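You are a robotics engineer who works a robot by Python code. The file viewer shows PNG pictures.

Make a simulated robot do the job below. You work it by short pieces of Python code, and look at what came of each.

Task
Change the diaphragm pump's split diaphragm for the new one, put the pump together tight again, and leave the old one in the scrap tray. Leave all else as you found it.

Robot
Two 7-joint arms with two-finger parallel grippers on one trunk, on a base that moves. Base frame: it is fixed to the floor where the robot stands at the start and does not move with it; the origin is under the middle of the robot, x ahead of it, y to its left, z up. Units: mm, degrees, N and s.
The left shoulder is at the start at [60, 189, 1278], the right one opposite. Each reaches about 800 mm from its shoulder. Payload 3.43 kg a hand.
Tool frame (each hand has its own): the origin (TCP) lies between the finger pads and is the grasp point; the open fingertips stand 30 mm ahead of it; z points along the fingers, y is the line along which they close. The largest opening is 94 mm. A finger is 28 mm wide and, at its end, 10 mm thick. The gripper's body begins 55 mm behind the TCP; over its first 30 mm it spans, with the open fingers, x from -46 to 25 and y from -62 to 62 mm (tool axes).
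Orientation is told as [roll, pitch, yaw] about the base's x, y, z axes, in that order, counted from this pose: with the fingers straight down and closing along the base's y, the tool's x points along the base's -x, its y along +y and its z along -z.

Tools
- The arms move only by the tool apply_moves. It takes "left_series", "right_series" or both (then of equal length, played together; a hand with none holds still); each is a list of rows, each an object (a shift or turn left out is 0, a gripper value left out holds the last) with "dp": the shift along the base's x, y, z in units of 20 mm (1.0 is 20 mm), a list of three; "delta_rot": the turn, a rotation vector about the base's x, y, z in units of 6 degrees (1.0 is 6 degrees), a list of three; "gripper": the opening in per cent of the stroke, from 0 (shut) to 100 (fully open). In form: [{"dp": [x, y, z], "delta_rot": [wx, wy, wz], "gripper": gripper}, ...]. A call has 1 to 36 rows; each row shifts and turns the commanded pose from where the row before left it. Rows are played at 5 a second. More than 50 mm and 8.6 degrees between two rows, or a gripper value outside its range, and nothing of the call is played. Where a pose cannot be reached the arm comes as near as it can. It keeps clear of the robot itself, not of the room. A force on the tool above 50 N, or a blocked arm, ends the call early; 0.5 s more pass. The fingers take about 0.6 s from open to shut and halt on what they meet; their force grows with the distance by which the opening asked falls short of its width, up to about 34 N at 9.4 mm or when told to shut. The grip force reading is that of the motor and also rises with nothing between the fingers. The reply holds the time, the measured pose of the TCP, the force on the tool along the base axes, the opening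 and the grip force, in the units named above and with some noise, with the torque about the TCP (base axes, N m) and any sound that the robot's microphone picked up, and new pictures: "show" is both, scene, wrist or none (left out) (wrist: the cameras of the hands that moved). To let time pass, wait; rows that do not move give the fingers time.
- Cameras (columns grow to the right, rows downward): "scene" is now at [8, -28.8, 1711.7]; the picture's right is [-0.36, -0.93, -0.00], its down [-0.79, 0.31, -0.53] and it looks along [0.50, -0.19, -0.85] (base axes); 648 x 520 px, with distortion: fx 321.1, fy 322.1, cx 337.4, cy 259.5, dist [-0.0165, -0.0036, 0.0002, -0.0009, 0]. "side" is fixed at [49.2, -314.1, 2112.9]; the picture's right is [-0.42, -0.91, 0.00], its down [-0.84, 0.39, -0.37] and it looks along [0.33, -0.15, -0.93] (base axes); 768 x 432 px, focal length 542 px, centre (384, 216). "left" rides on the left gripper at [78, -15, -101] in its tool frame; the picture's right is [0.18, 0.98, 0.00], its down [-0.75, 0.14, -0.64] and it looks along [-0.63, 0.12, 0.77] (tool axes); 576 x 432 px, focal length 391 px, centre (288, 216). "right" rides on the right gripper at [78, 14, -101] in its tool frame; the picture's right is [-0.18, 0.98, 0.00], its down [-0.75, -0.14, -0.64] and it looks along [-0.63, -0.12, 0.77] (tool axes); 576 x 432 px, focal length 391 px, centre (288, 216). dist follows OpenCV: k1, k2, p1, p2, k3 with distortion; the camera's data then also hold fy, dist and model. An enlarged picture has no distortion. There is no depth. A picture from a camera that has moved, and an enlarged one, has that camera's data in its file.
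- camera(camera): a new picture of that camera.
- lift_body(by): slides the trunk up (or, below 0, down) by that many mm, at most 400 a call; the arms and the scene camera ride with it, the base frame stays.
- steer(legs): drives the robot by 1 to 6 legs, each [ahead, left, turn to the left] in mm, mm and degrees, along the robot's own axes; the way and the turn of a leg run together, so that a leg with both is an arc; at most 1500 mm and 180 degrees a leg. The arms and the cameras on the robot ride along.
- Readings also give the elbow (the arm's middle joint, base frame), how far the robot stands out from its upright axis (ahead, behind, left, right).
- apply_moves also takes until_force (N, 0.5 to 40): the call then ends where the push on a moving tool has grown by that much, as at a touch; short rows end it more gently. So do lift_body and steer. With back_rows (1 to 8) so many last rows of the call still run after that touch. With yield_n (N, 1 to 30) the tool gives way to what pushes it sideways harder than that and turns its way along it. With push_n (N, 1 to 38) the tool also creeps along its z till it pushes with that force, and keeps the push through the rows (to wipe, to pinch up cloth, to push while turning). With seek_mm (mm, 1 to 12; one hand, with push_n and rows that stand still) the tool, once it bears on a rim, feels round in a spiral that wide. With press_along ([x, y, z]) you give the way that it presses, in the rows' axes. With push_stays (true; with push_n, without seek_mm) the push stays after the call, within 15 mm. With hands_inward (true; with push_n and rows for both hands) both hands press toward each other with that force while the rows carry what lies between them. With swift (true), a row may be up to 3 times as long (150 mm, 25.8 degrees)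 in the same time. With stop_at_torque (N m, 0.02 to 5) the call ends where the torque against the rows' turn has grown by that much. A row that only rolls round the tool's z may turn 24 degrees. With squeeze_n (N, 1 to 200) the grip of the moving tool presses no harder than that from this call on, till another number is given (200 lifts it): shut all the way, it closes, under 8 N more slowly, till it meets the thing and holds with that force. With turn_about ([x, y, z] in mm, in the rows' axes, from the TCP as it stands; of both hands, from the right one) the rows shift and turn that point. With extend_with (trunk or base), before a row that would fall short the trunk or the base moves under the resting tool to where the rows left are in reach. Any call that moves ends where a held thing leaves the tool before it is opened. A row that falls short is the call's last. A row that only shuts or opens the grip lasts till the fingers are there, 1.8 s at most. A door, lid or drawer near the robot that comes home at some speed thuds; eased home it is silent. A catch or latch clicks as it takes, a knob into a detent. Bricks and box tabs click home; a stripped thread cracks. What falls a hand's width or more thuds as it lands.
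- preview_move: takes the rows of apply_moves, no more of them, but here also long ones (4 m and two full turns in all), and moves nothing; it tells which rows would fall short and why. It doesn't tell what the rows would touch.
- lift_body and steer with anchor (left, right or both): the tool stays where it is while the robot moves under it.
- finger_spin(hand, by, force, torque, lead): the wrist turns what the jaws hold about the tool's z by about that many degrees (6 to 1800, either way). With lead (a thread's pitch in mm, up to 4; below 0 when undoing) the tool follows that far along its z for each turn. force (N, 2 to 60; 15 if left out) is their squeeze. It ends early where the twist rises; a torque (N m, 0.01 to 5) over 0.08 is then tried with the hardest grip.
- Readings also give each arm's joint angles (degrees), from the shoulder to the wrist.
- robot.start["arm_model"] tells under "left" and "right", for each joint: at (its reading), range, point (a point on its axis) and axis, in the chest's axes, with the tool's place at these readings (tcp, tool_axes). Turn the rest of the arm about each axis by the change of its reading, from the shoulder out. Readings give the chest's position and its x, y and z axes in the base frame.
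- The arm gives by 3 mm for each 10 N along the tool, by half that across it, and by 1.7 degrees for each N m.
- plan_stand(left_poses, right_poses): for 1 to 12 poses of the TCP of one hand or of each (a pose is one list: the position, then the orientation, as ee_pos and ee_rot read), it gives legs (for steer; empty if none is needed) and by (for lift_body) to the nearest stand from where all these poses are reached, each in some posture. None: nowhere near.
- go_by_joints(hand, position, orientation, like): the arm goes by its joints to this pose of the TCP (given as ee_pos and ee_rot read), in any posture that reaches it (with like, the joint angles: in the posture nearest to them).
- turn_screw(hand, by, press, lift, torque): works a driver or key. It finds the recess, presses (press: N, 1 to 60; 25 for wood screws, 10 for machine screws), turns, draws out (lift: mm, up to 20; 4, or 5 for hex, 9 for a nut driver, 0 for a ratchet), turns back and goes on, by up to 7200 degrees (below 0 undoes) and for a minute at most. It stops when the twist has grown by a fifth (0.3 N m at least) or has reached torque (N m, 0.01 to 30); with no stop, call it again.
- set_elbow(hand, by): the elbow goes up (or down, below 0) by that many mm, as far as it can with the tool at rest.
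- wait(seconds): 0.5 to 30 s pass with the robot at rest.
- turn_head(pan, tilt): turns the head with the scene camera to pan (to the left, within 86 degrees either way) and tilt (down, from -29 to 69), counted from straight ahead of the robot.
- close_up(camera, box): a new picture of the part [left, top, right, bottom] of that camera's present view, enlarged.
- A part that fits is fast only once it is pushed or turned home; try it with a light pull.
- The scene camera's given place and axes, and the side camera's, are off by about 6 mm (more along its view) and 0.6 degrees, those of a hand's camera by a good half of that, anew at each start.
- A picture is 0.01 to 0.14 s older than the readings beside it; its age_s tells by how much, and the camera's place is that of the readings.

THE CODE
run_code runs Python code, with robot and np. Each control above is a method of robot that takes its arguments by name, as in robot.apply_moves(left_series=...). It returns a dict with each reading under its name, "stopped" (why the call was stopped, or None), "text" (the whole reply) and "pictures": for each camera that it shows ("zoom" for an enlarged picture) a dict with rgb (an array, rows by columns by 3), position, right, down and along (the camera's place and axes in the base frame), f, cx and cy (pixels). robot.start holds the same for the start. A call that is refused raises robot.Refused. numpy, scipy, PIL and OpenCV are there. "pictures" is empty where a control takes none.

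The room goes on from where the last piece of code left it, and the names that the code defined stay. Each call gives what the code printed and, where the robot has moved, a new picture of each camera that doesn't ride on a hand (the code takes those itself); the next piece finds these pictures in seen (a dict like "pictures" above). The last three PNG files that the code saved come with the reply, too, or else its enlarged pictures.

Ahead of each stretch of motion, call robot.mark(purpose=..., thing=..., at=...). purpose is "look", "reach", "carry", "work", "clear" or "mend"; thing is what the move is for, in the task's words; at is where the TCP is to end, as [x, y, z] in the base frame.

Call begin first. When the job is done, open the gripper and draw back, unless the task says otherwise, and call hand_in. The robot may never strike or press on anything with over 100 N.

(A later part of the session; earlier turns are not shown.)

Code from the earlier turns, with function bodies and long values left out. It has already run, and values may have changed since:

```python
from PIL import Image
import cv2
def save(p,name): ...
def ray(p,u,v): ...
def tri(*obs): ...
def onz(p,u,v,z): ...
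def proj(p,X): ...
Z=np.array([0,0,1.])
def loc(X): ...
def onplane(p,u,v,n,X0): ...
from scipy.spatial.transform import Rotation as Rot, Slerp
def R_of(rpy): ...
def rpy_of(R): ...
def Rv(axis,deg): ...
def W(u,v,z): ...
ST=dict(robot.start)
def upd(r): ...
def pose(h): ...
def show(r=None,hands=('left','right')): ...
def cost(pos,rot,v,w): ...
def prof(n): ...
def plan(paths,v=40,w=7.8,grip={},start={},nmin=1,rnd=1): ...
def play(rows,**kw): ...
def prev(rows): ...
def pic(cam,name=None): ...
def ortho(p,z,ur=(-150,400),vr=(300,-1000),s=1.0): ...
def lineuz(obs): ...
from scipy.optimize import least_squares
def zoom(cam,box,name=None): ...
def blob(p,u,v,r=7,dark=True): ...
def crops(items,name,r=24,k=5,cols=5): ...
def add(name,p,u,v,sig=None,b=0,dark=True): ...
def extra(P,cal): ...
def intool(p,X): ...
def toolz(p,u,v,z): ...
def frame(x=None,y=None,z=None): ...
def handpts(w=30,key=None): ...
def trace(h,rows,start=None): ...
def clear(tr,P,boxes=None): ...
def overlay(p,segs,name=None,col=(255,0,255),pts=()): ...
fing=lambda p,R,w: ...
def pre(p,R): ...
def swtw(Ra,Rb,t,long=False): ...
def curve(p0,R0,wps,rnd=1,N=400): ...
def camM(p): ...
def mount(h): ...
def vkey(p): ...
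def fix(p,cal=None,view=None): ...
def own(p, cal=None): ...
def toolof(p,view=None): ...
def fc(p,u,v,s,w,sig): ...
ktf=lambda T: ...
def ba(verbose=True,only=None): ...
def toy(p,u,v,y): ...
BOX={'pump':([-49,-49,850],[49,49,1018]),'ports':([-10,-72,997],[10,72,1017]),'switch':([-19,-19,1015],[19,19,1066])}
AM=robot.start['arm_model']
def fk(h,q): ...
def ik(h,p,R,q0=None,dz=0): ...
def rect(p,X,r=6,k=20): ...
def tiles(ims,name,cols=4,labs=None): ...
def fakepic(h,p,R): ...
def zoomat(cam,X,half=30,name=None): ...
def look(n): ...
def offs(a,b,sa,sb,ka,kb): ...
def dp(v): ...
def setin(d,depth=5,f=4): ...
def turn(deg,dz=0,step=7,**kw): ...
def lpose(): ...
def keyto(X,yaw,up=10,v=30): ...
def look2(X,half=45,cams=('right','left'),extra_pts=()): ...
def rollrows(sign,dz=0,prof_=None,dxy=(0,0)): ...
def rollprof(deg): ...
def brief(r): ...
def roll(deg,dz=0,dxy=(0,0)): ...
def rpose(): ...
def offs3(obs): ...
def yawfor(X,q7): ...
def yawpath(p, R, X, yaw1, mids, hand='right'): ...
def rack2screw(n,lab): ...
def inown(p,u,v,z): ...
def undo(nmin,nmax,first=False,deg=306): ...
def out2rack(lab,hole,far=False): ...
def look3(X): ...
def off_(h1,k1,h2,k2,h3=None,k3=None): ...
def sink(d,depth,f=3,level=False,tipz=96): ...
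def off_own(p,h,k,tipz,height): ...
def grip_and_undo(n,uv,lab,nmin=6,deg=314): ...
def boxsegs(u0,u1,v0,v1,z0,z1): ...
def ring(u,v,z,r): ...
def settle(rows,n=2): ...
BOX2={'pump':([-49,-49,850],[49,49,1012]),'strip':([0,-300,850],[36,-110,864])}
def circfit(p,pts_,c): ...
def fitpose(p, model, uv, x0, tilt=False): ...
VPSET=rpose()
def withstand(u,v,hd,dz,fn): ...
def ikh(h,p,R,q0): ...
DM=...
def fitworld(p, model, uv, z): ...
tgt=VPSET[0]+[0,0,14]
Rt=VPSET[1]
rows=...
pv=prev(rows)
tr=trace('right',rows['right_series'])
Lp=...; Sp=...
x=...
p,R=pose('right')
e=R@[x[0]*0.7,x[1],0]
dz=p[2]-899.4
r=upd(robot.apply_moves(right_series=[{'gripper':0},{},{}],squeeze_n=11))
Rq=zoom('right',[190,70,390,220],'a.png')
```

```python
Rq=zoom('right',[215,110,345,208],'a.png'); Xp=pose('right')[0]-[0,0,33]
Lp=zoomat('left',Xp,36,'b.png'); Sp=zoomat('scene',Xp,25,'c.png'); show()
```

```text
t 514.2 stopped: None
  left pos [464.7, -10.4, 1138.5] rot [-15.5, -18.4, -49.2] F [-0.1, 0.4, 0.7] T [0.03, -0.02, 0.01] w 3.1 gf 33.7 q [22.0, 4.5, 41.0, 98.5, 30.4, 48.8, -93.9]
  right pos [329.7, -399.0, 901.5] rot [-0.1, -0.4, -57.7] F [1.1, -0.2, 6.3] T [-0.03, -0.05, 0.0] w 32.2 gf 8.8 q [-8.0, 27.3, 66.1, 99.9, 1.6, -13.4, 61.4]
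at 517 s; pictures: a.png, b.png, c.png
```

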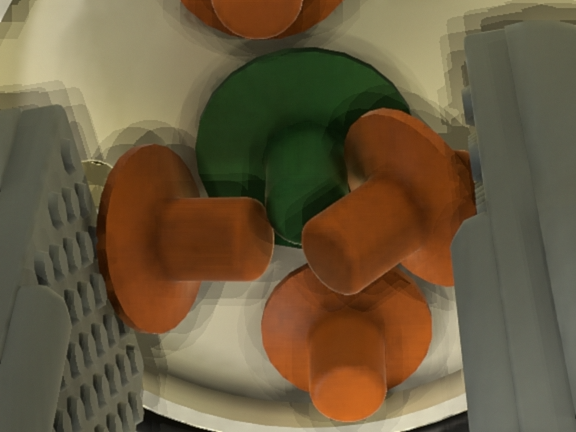

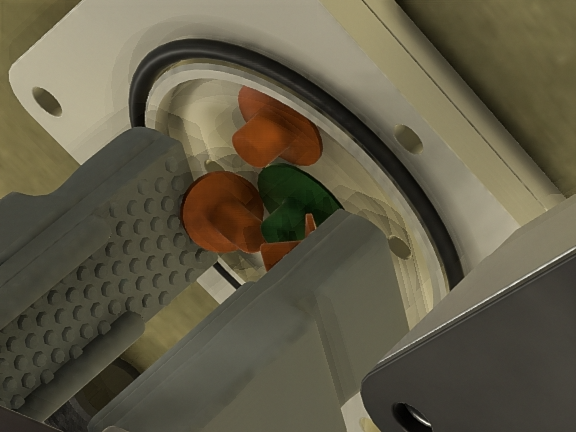

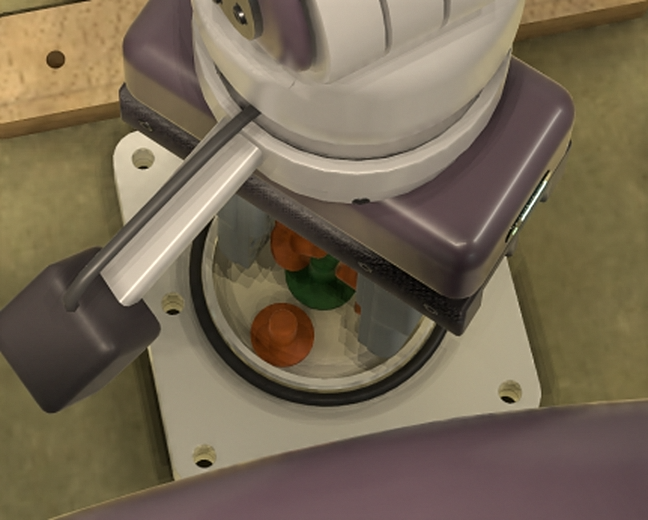

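```python
Rq=zoom('right',[215,110,345,208]); Rw=pic('right')
def up(p,box,k=3):
    x0,y0,x1,y1=box; im=cv2.resize(p['rgb'][y0:y1,x0:x1],None,fx=k,fy=k,interpolation=cv2.INTER_CUBIC).astype(float)
    im=(255*(im/255)**0.7).astype('u1')
    for x in range((x0//20+1)*20,x1,20): cv2.line(im,((x-x0)*k,0),((x-x0)*k,8),(0,255,255),1); cv2.putText(im,str(x),((x-x0)*k-12,20),0,0.35,(0,255,255),1)
    for y in range((y0//20+1)*20,y1,20): cv2.line(im,(0,(y-y0)*k),(8,(y-y0)*k),(0,255,255),1); cv2.putText(im,str(y),(10,(y-y0)*k+4),0,0.35,(0,255,255),1)
    return im
Image.fromarray(up(Lp,(150,120,430,300),4)).save('a.png')
Image.fromarray(up(Rq,(60,80,500,350),2)).save('b.png')
sh=zoom('side',[148,155,190,180],'c.png')
```

```text
at 519 s; pictures: a.png, b.png, c.png
```

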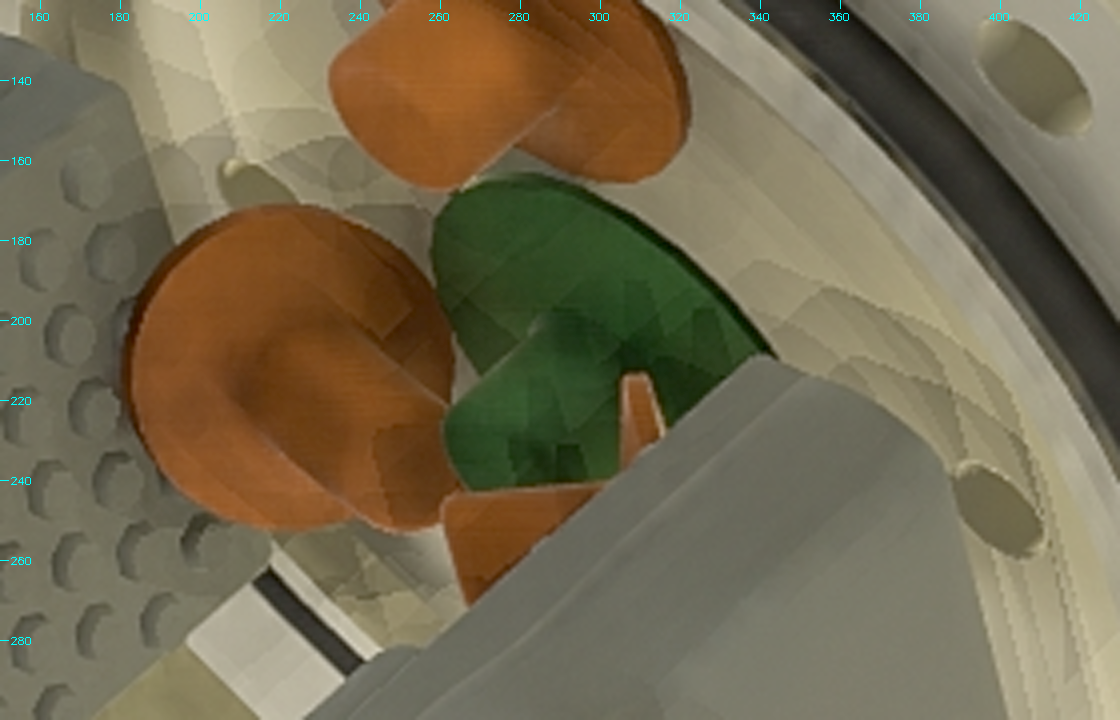

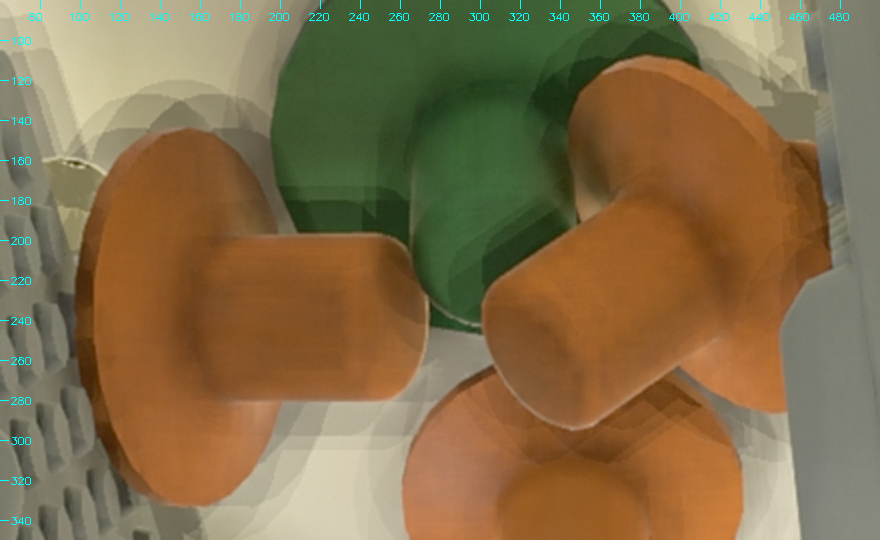

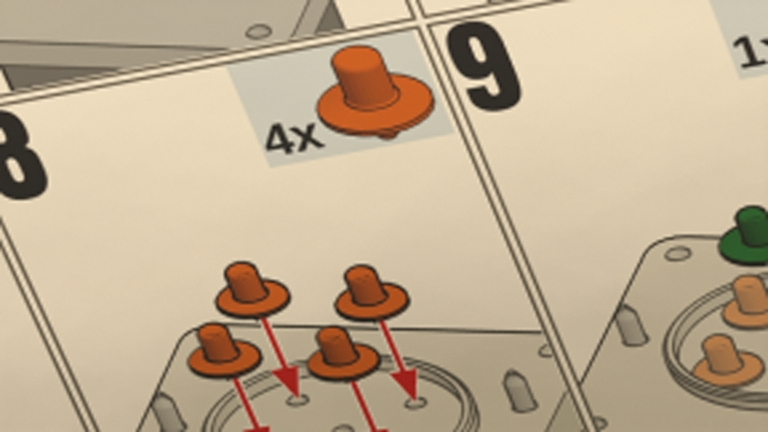

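```python
def circ(c,ax,r,n=48):
    a=np.cross(ax,[0.3,0.5,0.81]);a/=np.linalg.norm(a);b=np.cross(ax,a); t=np.linspace(0,2*np.pi,n,endpoint=False)
    return c+r*(np.outer(np.cos(t),a)+np.outer(np.sin(t),b))
def projN(q,X):
    d=X-np.array(q['position']); z=d@q['along']; return np.c_[q['cx']+q['f']*(d@q['right'])/z,q['cy']+q.get('fy',q['f'])*(d@q['down'])/z]
from scipy.spatial import ConvexHull
VG=dict(R=8.15,t=0.9,r=3.55,H=10.4)
def vparts(c,ax):
    return {'disc':np.r_[circ(c,ax,VG['R']),circ(c+ax*VG['t'],ax,VG['R'])],'stem':np.r_[circ(c+ax*1.8,ax,VG['r']),circ(c+ax*(VG['H']-0.8),ax,VG['r']),circ(c+ax*VG['H'],ax,VG['r']-0.7)]}
def sdist(P2,pts_):
    eq=ConvexHull(P2).equations; return (np.array(pts_,float)@eq[:,:2].T+eq[:,2]).max(1)
def fitvalve(obs,c0,ax0):
    def un(x): ax=Rot.from_rotvec(x[3:6]).as_matrix()@ax0; return x[:3],ax/np.linalg.norm(ax)
    def f(x):
        c,ax=un(x); P=vparts(c,ax); r=[]
        for q,part,pts_ in obs: r+=list(sdist(projN(q,P[part]),pts_)/q['f']*200)
        return np.r_[r,0.01*(x[3:6]@ax0)]
    s=least_squares(f,np.r_[c0,0,0,0],diff_step=None,x_scale=[1,1,1,.1,.1,.1]); c,ax=un(s.x); return c,ax,np.abs(s.fun).max()
def drawvalve(p,q,vs):
    im=p['rgb'].copy()
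    for c,ax in vs:
        for k,P in vparts(c,ax).items():
            P2=projN(q,P); cv2.polylines(im,[np.round(P2[ConvexHull(P2).vertices]*16).astype('i4')],True,(0,255,255),1,cv2.LINE_AA,4)
        P2=projN(q,np.array([c,c-ax*7])); cv2.line(im,*[tuple(np.round(x*16).astype(int)) for x in P2],(255,0,255),1,cv2.LINE_AA,4)
    return im
qr,ql=fix(Rq),fix(Lp); t,R=toolof(Rq); Zf=t+R@[0,0,37]
S_=fitvalve([(qr,'disc',[(262,325),(300,376),(431,325),(415,285),(275,285)]),(qr,'stem',[(310,380),(386,380),(347,422)])],Zf+R@[-19.8,0,0],Z); print('seated BR',R.T@(S_[0]-t),R.T@S_[1],S_[2])
vA=fitvalve([(qr,'disc',[(155,144),(98,235),(158,333),(197,190),(197,285),(116,168),(120,305)]),(qr,'stem',[(200,197),(245,197),(200,280),(245,280),(274,238)]),(ql,'disc',[(222,171),(180.5,212),(225,252),(263.5,205),(245,178),(195,242)]),(ql,'stem',[(255,252.5),(225,240),(255,215)])],t+R@[0,-13,30],R@[0,.9,-.43])
vB=fitvalve([(qr,'disc',[(345,145),(383,107.5),(430,125),(448,286),(400,266),(352,185)]),(qr,'stem',[(301.5,235),(350,294),(340,198),(395,265),(315,272)]),(ql,'disc',[(309,213.5),(305,230),(315,226)]),(ql,'stem',[(261,248),(266,268),(290,241.5)])],t+R@[0,13,30],R@[-.3,-.7,-.6])
for v in (vA,vB): print(R.T@(v[0]-t),R.T@v[1],np.degrees(np.arccos(v[1][2])),v[2],v[0])
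for q in [(213,166.5),(399.5,247)]: print('hole',R.T@(onz(ql,*q,864.5)-t))
tiles([drawvalve(Rq,qr,[vA[:2],vB[:2]]),drawvalve(Lp,ql,[vA[:2],vB[:2]])],'a.png',cols=2)
```

```text
seated BR [-17.54   1.83  38.14] [-0.18 -0.02 -0.98] 0.1711903835006116
[ -1.1  -12.87  31.63] [ 0.06  0.93 -0.36] 69.05113092447615 0.3962949132922751 [ 319.39 -409.08  870.8 ]
[ 0.7  11.07 28.43] [-0.01 -0.76 -0.65] 49.270127672293306 0.48213773932993564 [ 338.69 -394.78  873.93]
hole [  3.5  -17.45  37.88]
hole [ 3.15 22.75 37.82]
at 519 s; pictures: a.png
```

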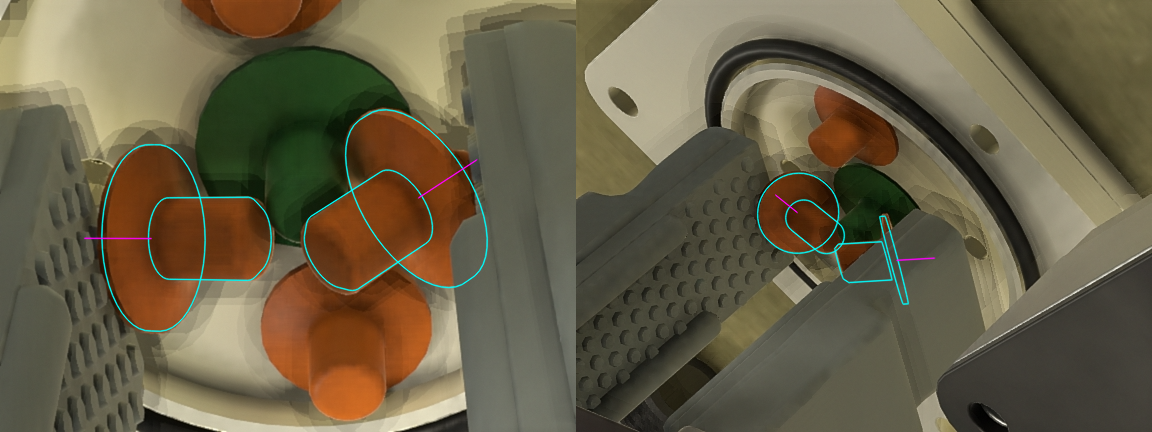

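```python
robot.mark(purpose='mend',thing='two orange valves',at=pose('right')[0].tolist())
r=upd(robot.apply_moves(right_series=[{'gripper':36/0.94},{},{}],squeeze_n=4)); brief(r)
Rq=zoom('right',[200,100,360,220]); Lp=zoomat('left',Xp,36); tiles([Rq['rgb'],Lp['rgb']],'a.png',cols=2)
```

```text
t 521.0 pos [327.2, -400.5, 903.1] rot [-0.4, -0.5, -57.6] F [0.15, -0.19, 3.12] T [-0.02, 0.02, 0.01] w 35.8 gf 0.7 q7 60.5 None
at 521 s; pictures: scene, side, a.png
```

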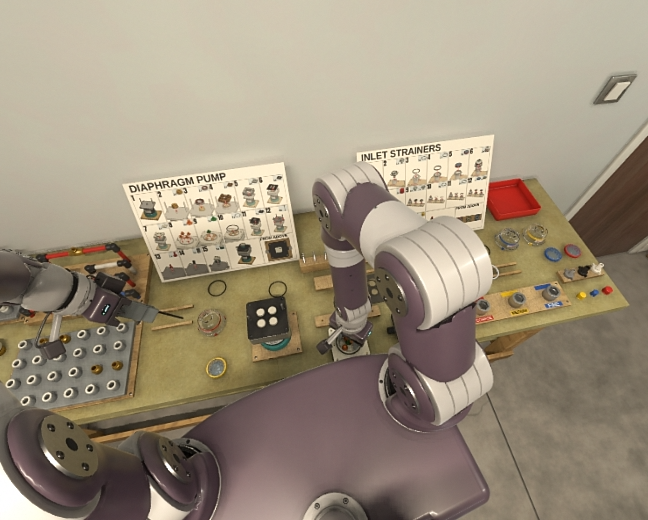

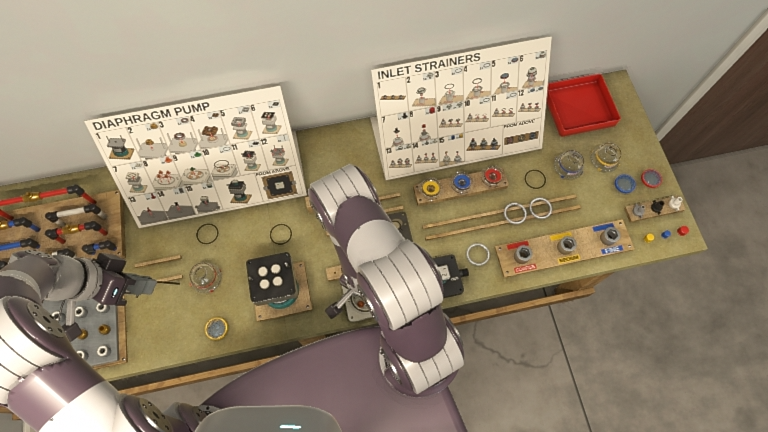

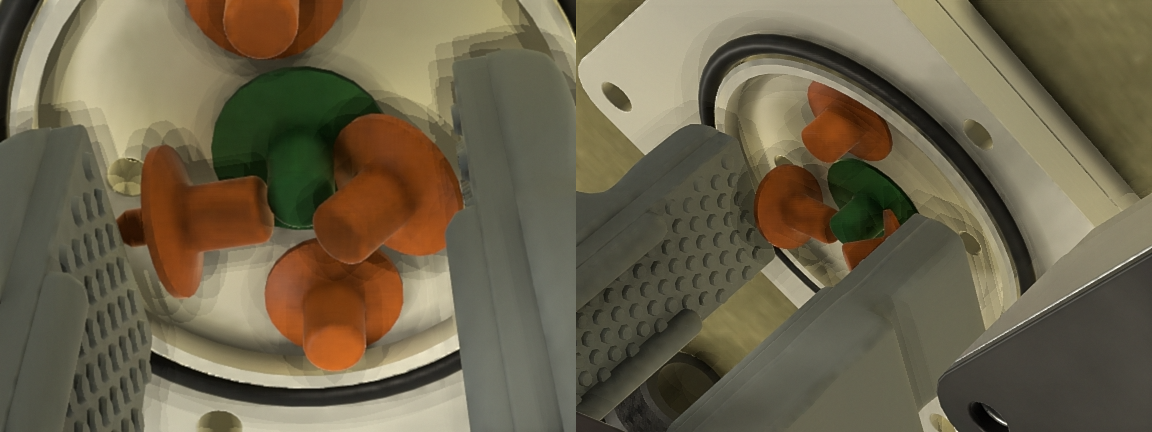

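```python
Image.fromarray(up(Rq,(90,90,490,320),3)).save('a.png'); Image.fromarray(up(Lp,(150,120,430,300),4)).save('b.png'); show(hands=['right'])
```

```text
t 521.0 stopped: None
  right pos [327.2, -400.5, 903.1] rot [-0.4, -0.5, -57.6] F [0.6, 0.3, 1.8] T [-0.02, 0.02, 0.01] w 35.8 gf 0.7 q [-8.1, 27.0, 65.9, 100.2, 2.6, -13.1, 60.5]
at 521 s; pictures: a.png, b.png
```

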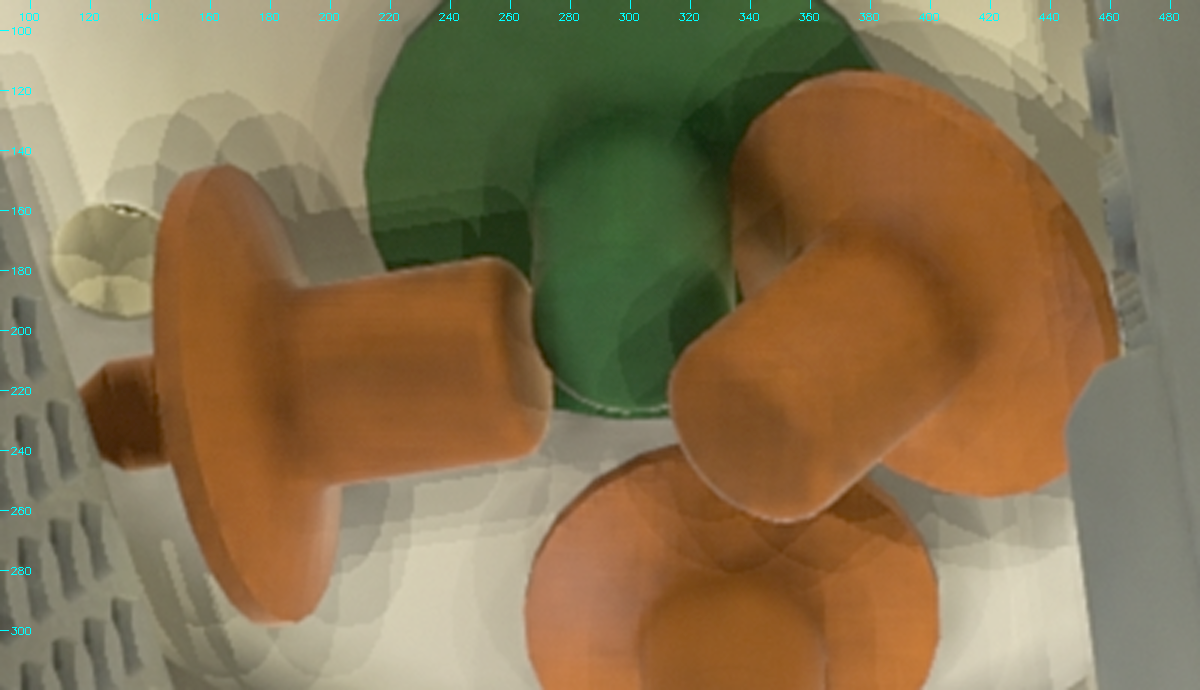

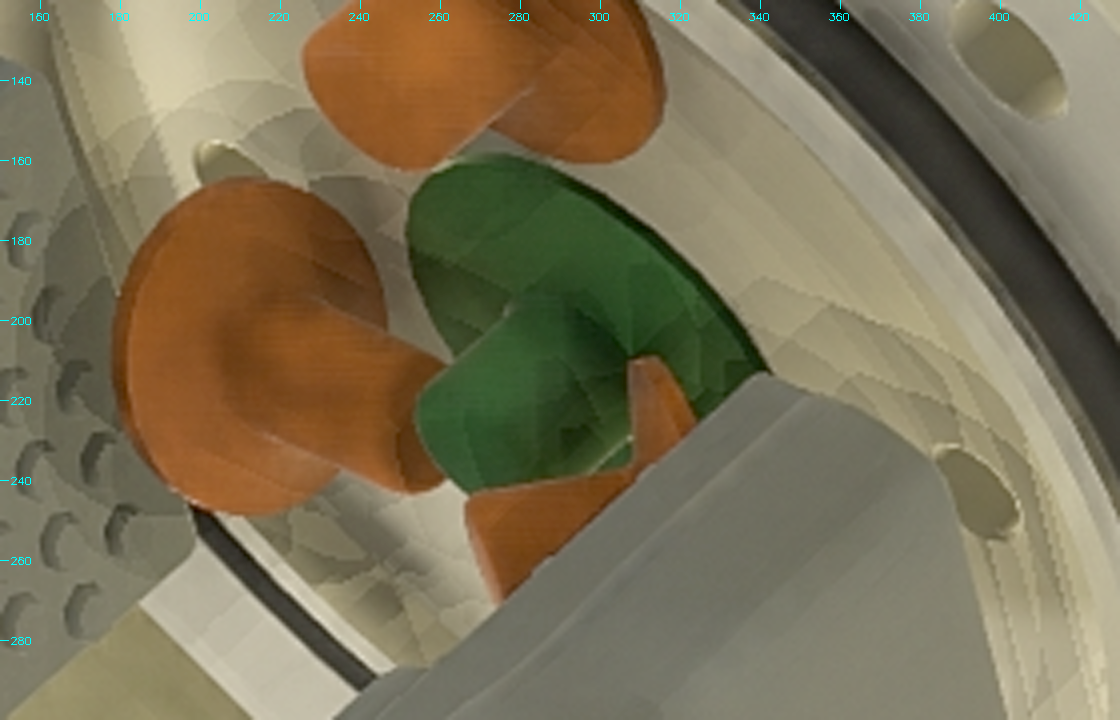

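```python
qr,ql=fix(Rq),fix(Lp); t,R=toolof(Rq)
vA=fitvalve([(qr,'disc',[(165,145),(141,195),(185,297),(188,180),(203,265),(148,155),(157,265)]),(qr,'stem',[(200,184),(250,176),(210,250),(260,243),(274,215)]),(ql,'disc',[(212,164.5),(178,205),(212,248.5),(246.5,198),(235,173),(188,237)]),(ql,'stem',[(252,243),(230,236),(250,204.5)])],vA[0],vA[1])
vB=fitvalve([(qr,'disc',[(334,160),(375,113),(420,130),(462,200),(420,255),(390,248),(338,185)]),(qr,'stem',[(313,220),(350,264),(345,183),(390,238),(325,250)]),(ql,'disc',[(312,209),(308,225),(322,222)]),(ql,'stem',[(266.5,247),(273,268),(290,239.5)])],vB[0],vB[1])
for v in (vA,vB): print(R.T@(v[0]-t),R.T@v[1],np.degrees(np.arccos(v[1][2])),v[2],v[0])
Xh,e=tri((qr,127,177),(ql,207.5,162)); print('holeA',R.T@(Xh-t),Xh,e)
print('holeB',R.T@(onz(ql,394,243,Xh[2])-t))
print('green top',R.T@(tri((qr,300,202),(ql,270,228))[0]-t))
# tail length
for L in (4,5,6): print(L,proj(qr,vA[0]-vA[1]*L))
tiles([drawvalve(Rq,qr,[vA[:2],vB[:2]]),drawvalve(Lp,ql,[vA[:2],vB[:2]])],'a.png',cols=2)
```

```text
[  0.32 -13.03  30.83] [ 0.07  0.99 -0.1 ] 84.96181874287873 0.4505538589165078 [ 317.09 -406.81  872.71]
[ 0.29 11.62 31.36] [ 0.   -0.65 -0.76] 39.89557326407953 0.48122786535416895 [ 337.94 -393.65  872.  ]
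holeA [  1.93 -18.31  39.4 ] [ 311.76 -408.36  864.15] [0.0, 0.0]
holeB [ 1.29 21.87 39.13]
green top [ 1.14  1.16 29.83]
4 [136.07 229.34]
5 [127.4  230.78]
6 [118.75 232.23]
at 521 s; pictures: a.png
```

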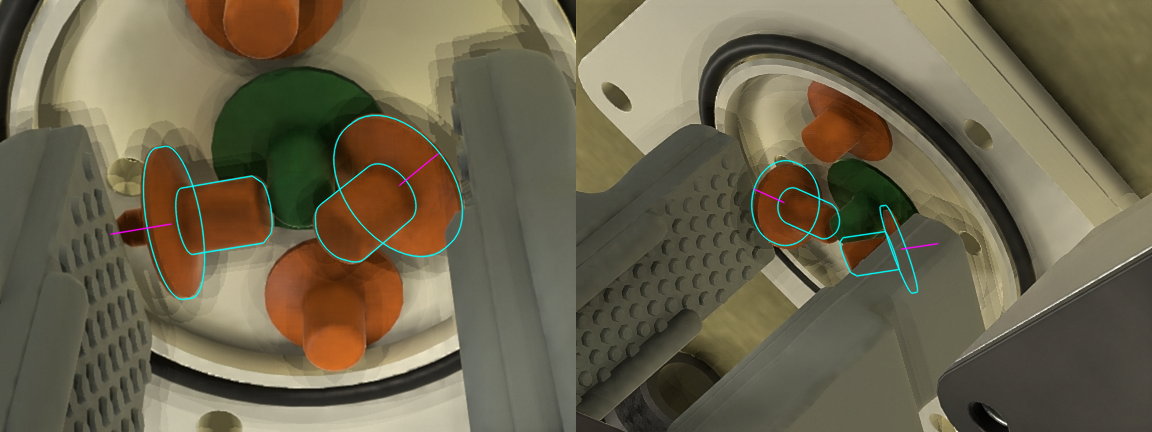

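```python
r=upd(robot.apply_moves(right_series=[dp([0,0,0.5]),{'gripper':44/0.94},dp([0,0,4]),dp([0,0,7]),{},{}],squeeze_n=200)); brief(r)
Rq=zoomat('right',Xp,55); Lp=zoomat('left',Xp,36); tiles([Rq['rgb'],Lp['rgb']],'a.png',cols=2)
```

```text
t 522.7 pos [328.9, -399.9, 909.1] rot [-0.1, -0.3, -57.6] F [-0.51, 0.1, -0.31] T [0.01, -0.01, -0.02] w 43.9 gf 0.0 q7 62.2 None
at 523 s; pictures: scene, side, a.png
```

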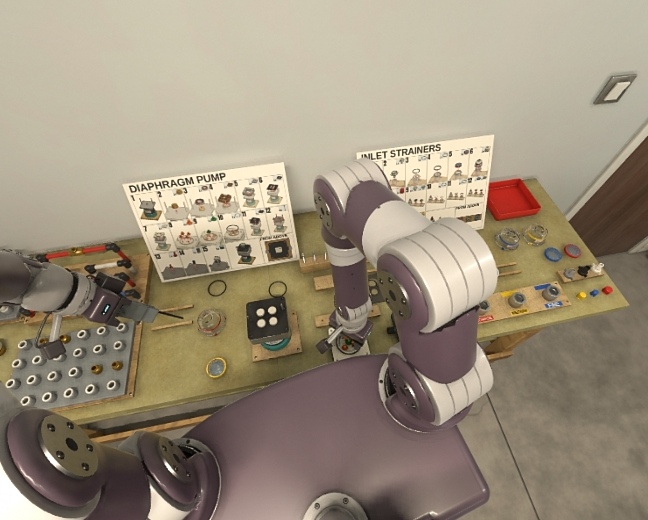

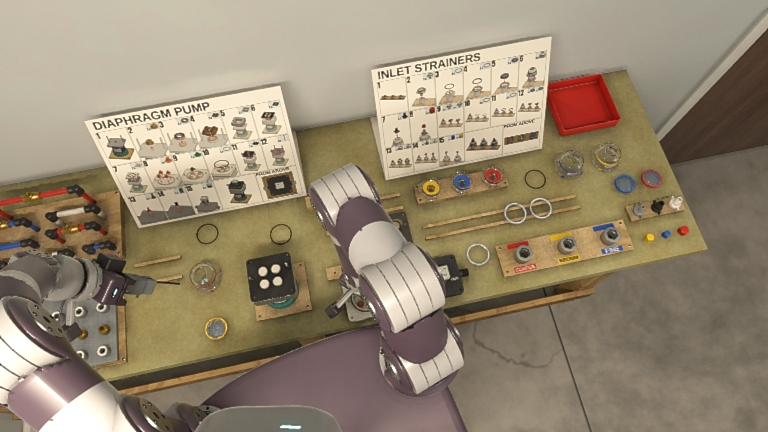

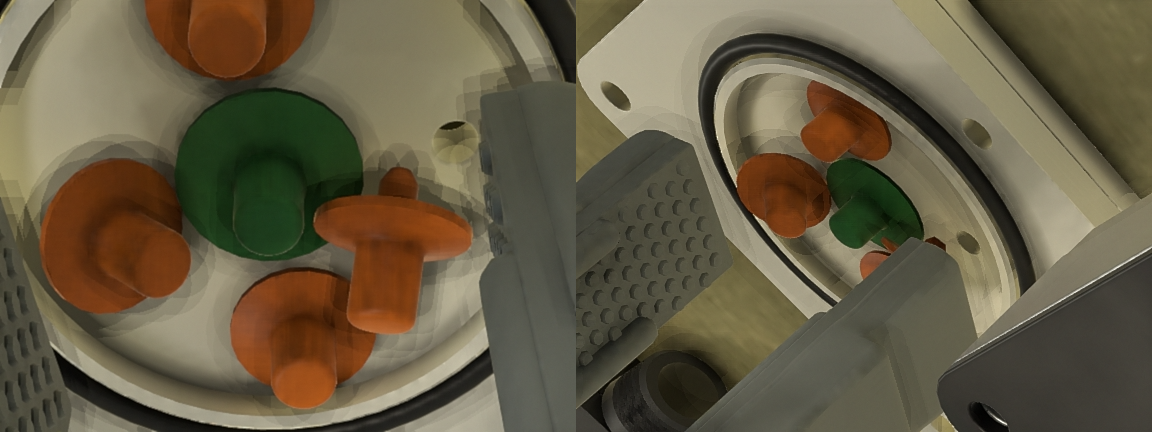

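```python
import inspect
print(pose('right'),pose('left'))
```

```text
(array([ 328.9, -399.9,  909.1]), array([[-0.54,  0.84,  0.  ],
       [ 0.84,  0.54, -0.01],
       [-0.01, -0.  , -1.  ]])) (array([ 464.8,  -10.6, 1138.5]), array([[-0.62,  0.78, -0.  ],
       [ 0.72,  0.57, -0.4 ],
       [-0.32, -0.25, -0.91]]))
at 523 s; pictures: none, as the robot has not moved
```

```python
VP=np.array([329,-399,866.])
R1=pic('right','r_full.png')
Rq=zoomat('right',VP,60,'r_z.png')
Lp=zoomat('left',VP,36,'l_z.png')
print(Rq['rgb'].shape,Rq['f'],Lp['f'])
```

```text
(432, 576, 3) 1408.0 2346.7
at 523 s; pictures: r_full.png, r_z.png, l_z.png
```

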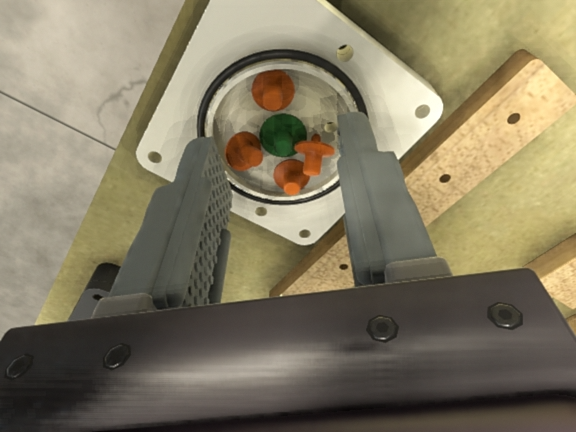

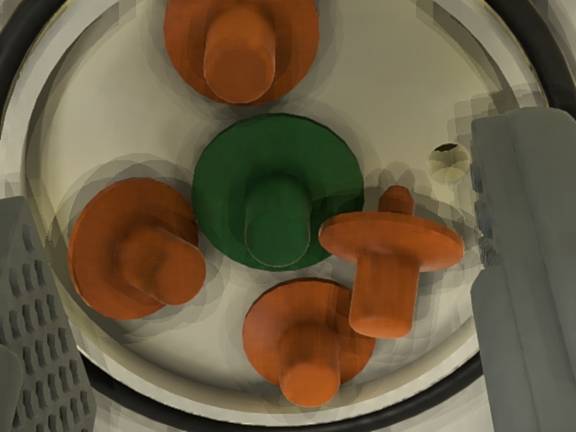

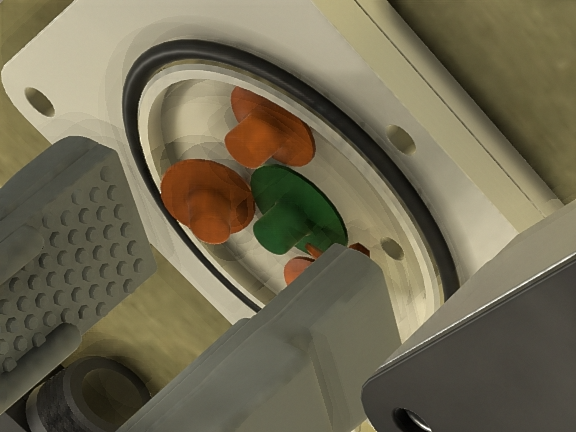

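```python
print(VG)
Rq2=zoom('right',[206,110,350,218],'r_z.png')
print(Rq2['f'],Rq2['cx'],Rq2['cy'])
Image.fromarray(up(Rq2,(0,0,576,432),2)).save('a.png')
Image.fromarray(up(Lp,(120,60,440,320),3)).save('b.png')
Sc=zoomat('scene',VP,44,'s_z.png')
```

```text
{'R': 8.15, 't': 0.9, 'r': 3.55, 'H': 10.4}
1564.5 328.0 424.0
at 523 s; pictures: a.png, b.png, s_z.png
```

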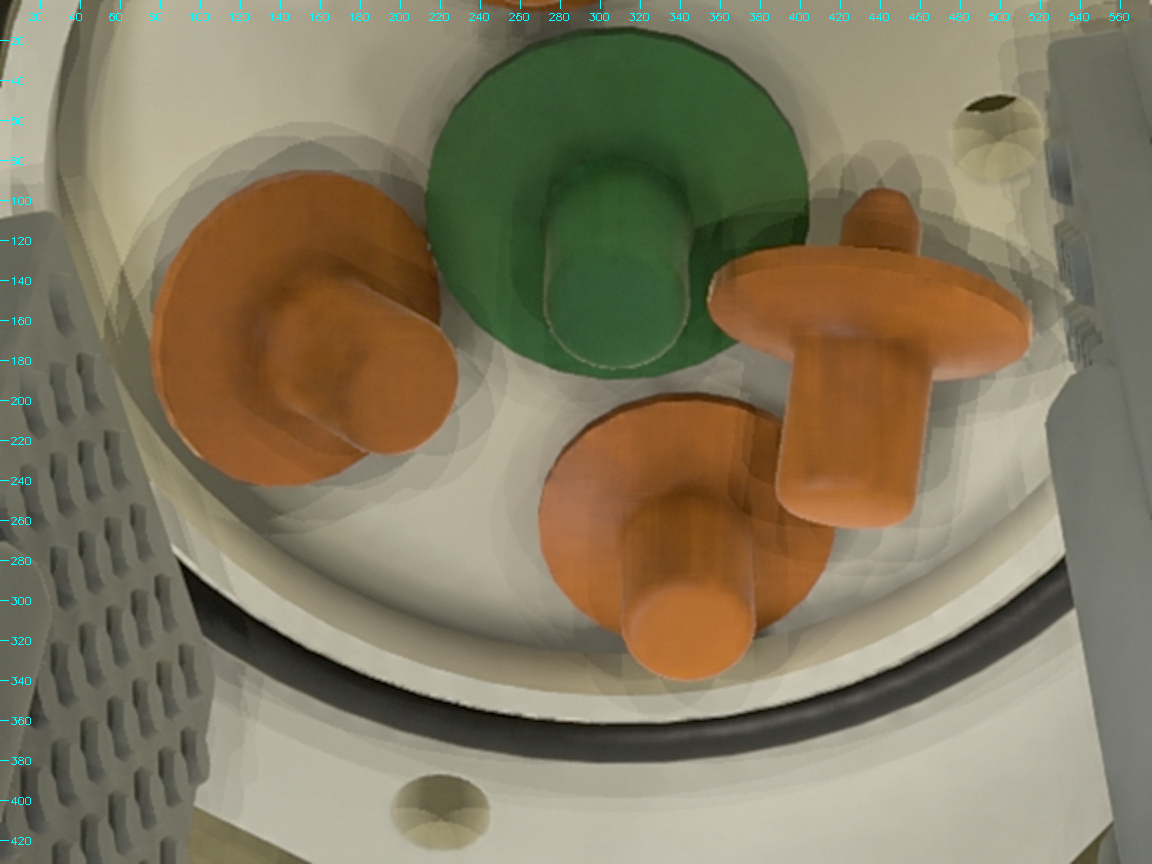

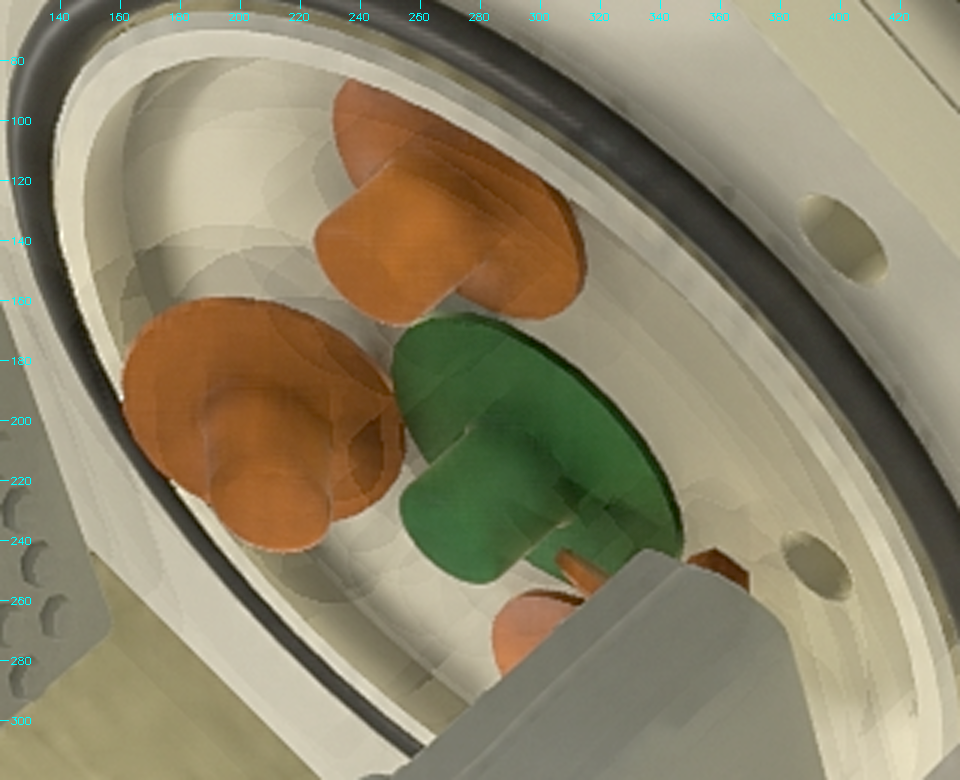

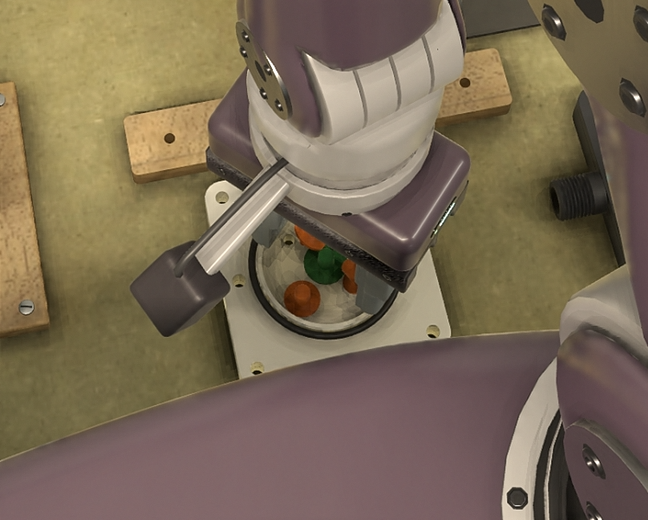

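```python
q=own(Rq2)
H2=lambda L:np.array(L,float)/2-0.25
Ad=H2([(310,171),(260,182),(215,215),(180,260),(158,310),(151,355),(158,405),(185,447),(230,475),(280,486),(330,476),(363,457),(440,310),(438,265),(420,220),(385,188),(345,174)])
As=H2([(355,281),(400,303),(440,328),(457,370),(452,405),(430,438),(395,454),(365,450),(320,425)])
Bd=H2([(707,292),(720,266),(760,252),(820,246),(880,248),(950,262),(1010,290),(1032,322),(1025,350),(990,372),(940,380),(790,360),(740,335),(715,312)])
Bs=H2([(793,350),(785,420),(777,490),(790,512),(830,524),(875,527),(908,515),(918,480),(927,420),(932,375)])
Nd=H2([(690,393),(630,405),(575,440),(545,485),(539,525),(552,575),(590,615),(620,633),(760,633),(805,595),(830,545),(778,412),(740,398)])
Ns=H2([(623,560),(621,610),(632,650),(660,674),(690,680),(725,670),(750,640),(755,600),(752,560)])
up_=np.array([0,0,-1.])
res={}
for n,d,s,ax0 in [('A',Ad,As,np.array([-.3,.5,-.8])),('B',Bd,Bs,np.array([-.7,0,-.7])),('N',Nd,Ns,up_)]:
    c0=inown(Rq2,*d.mean(0),42)
    c,ax,e=fitvalve([(q,'disc',d),(q,'stem',s)],c0,ax0/np.linalg.norm(ax0)); res[n]=(c,ax)
    tilt=np.degrees(np.arccos(-ax[2]))
    print(n,c.round(2),ax.round(3),'tilt',round(tilt,1),'az',round(np.degrees(np.arctan2(ax[1],ax[0])),1),'err',round(e,2),'low disc',round(c[2]+8.15*np.sin(np.radians(tilt)),2),'tail',(c-ax*6).round(2))
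im=drawvalve(Rq2,q,res.values())
Image.fromarray(cv2.resize(im,None,fx=2,fy=2,interpolation=cv2.INTER_CUBIC)).save('a.png')
for z in (44,44.8,46):
    print(z,'holeB',inown(Rq2,997/2,138/2,z),'green disc',inown(Rq2,617/2,203/2,z-1))
```

```text
A [  0.18 -15.69  40.19] [ 0.02  0.6  -0.8 ] tilt 37.1 az 88.0 err 0.3 low disc 45.11 tail [  0.05 -19.3   44.97]
B [-2.55 13.17 38.01] [-0.61 -0.26 -0.75] tilt 41.7 az -156.7 err 0.32 low disc 43.44 tail [ 1.12 14.75 42.49]
N [-18.23   1.24  45.37] [-0.02 -0.01 -1.  ] tilt 1.3 az -166.5 err 0.32 low disc 45.56 tail [-18.09   1.27  51.37]
44 holeB [ 2.28 20.5  44.  ] green disc [ 2.67  1.31 43.  ]
44.8 holeB [ 1.86 20.52 44.8 ] green disc [ 2.25  1.23 43.8 ]
46 holeB [ 1.23 20.56 46.  ] green disc [ 1.61  1.1  45.  ]
at 523 s; pictures: a.png
```

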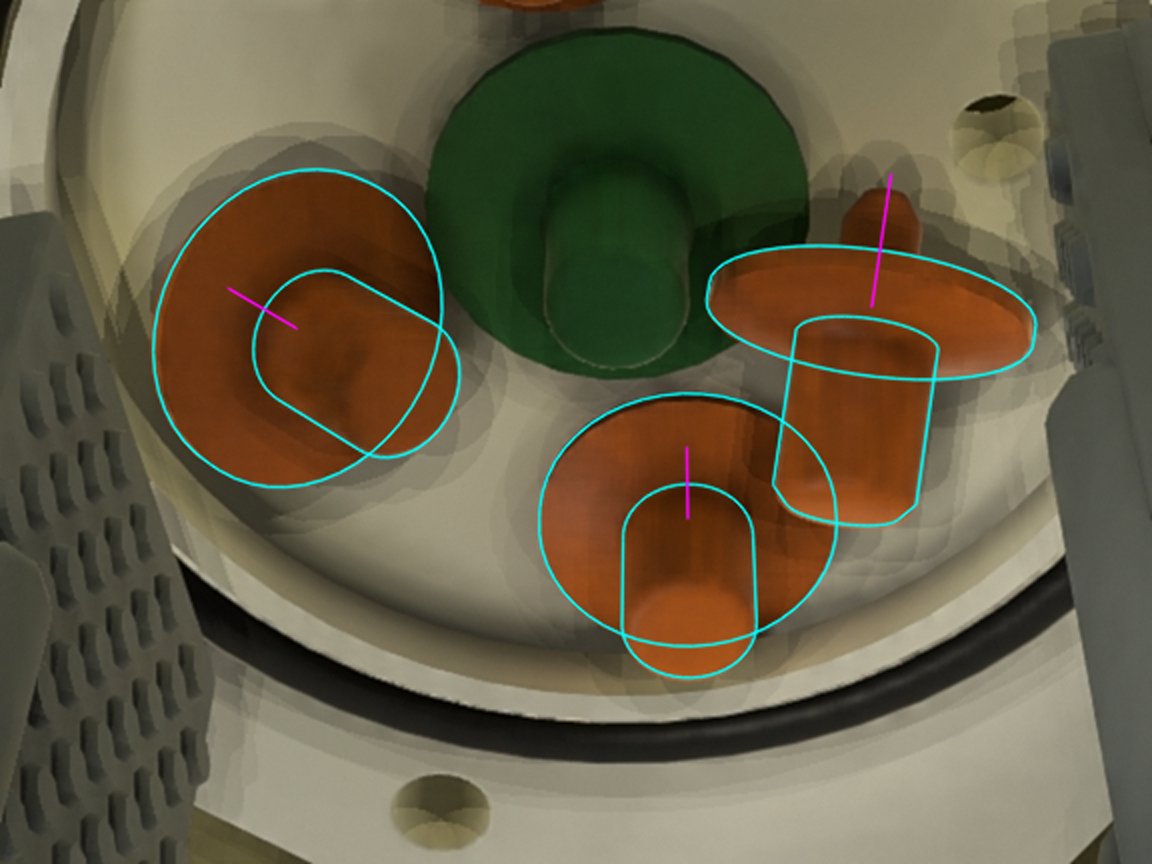

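```python
show()
print(BOX,BOX2)
print({k:ST[k] for k in ST if 'chest' in k or 'base' in k or 'elbow' in k})
```

```text
t 522.7 stopped: None
  left pos [464.8, -10.6, 1138.5] rot [-15.5, -18.4, -49.2] F [0.7, 0.2, 0.0] T [-0.01, 0.01, -0.02] w 3.1 gf 33.9 q [22.0, 4.5, 41.0, 98.5, 30.4, 48.8, -93.8]
  right pos [328.9, -399.9, 909.1] rot [-0.1, -0.3, -57.6] F [0.3, 0.7, -0.2] T [0.01, -0.01, -0.02] w 43.9 gf 0.0 q [-8.0, 25.2, 65.7, 101.8, 0.7, -12.8, 62.2]
{'pump': ([-49, -49, 850], [49, 49, 1018]), 'ports': ([-10, -72, 997], [10, 72, 1017]), 'switch': ([-19, -19, 1015], [19, 19, 1066])} {'pump': ([-49, -49, 850], [49, 49, 1012]), 'strip': ([0, -300, 850], [36, -110, 864]), 'rack': ([185, -230, 850], [215, -90, 930]), 'block': ([112, -192, 850], [160, -128, 868])}
{'left_elbow': [288.0, 10.3, 1528.3], 'right_elbow': [355.0, -395.6, 1389.4], 'chest position': [78.7, -225.6, 1280.8], 'chest axes': [[0.9989, -0.0471, -0.0011], [0.0471, 0.9989, -0.0004], [0.0012, 0.0003, 1.0]]}
at 523 s; pictures: none, as the robot has not moved
```

```python
pR,RR_=pose('right')
Lf=zoomat('left',pR+RR_@np.array([0,-22,22]),36)
segs=[[pR+RR_@np.array(x) for x in [(-14,-22,0),(-14,-22,30),(14,-22,30),(14,-22,0)]]]
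overlay(Lf,segs,'a.png')
FL=45.3
def scale_to_floor(c,ax):
    cam=np.array(own(Rq2)['position']); t=np.arccos(-ax[2]); zc=FL-8.15*np.sin(t)
    return cam+(c-cam)*(zc-cam[2])/(c[2]-cam[2])
VV={}
for n in 'AB':
    c,ax=res[n]; c=scale_to_floor(c,ax); VV[n]=(pR+RR_@c,RR_@ax); print(n,c.round(1),VV[n])
GR=pR+RR_@inown(Rq2,617/2,203/2,FL-0.6); HB=pR+RR_@inown(Rq2,997/2,138/2,FL); print('green',GR,'holeB',HB,np.linalg.norm(HB-GR))
HA=2*GR-HB; HA[2]=HB[2]
def gpose(c,ax,side=1,xo=8,s=5.8):
    z=-ax; lean=ax*[1,1,0]; R=frame(x=side*lean,z=z)
    return c+ax*s-R@np.array([side*xo,0,30]),R
q0=np.array(ST['right_joint angles'])
for n in 'AB':
    for side in (1,-1):
        p,R=gpose(*VV[n],side); print(n,side,p.round(),rpy_of(R).round())
        for qq in (q0,q0+[0,0,0,0,0,0,100],q0-[0,0,0,0,0,0,100]):
            print('   ',ikh('right',p,R,qq))
print(AM['right']['range'])
```

```text
A [  0.1 -15.7  40.4] (array([ 315.63, -408.48,  868.75]), array([0.5 , 0.35, 0.8 ]))
B [-3.6 13.1 39.9] (array([ 341.99, -396.16,  869.22]), array([ 0.1 , -0.65,  0.75]))
green [ 328.96 -398.04  864.39] holeB [ 345.45 -387.79  863.76] 19.419532978756752
A 1 [ 328. -400.  902.] [   0.  -37. -145.]
    (array([-19.,  80., -12., 120., 157., -30.,   5.]), 7.0, 0.0)
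    (array([-19.,  30.,  86.,  48., -14.,  52., 174.]), -1.6, 0.0)
    (array([ -19.,   80.,  -12.,  121.,  -23.,   30., -175.]), -2.9, 0.1)
A -1 [ 328. -400.  902.] [-0. 37. 35.]
    (array([-19.,  41.,  63.,  70., -16.,  43.,  -3.]), 12.0, 0.0)
    (array([-19.,  30.,  88.,  46., 166., -53., 173.]), -1.9, 0.0)
    (array([-19.,  58.,  30.,  96., -20.,  34.,   2.]), 21.0, 0.0)
B 1 [ 345. -414.  901.] [  0. -41.  99.]
    (array([  26.,   48.,   52.,   87., -122.,  -38.,   -9.]), 42.4, 0.0)
    (array([ 26.,  64.,  22., 108.,  68.,  34., 160.]), 12.0, 0.0)
    (array([  26.,   46.,   55.,   84., -123.,  -38.,   -7.]), 39.7, 0.0)
B -1 [ 345. -414.  901.] [ -0.  41. -81.]
    (array([  26.,   72.,    8.,  116., -110.,  -34.,  157.]), 15.4, 0.0)
    (array([  26.,   64.,   22.,  108., -112.,  -34.,  160.]), 12.0, 0.0)
    (array([26., 34., 76., 67., 50., 43.,  3.]), 12.0, 0.0)
[[-129.0, 129.0], [-18.0, 155.0], [-26.0, 95.0], [2.0, 147.0], [-164.0, 164.0], [-115.0, 55.0], [-172.0, 172.0]]
at 523 s; pictures: a.png
```

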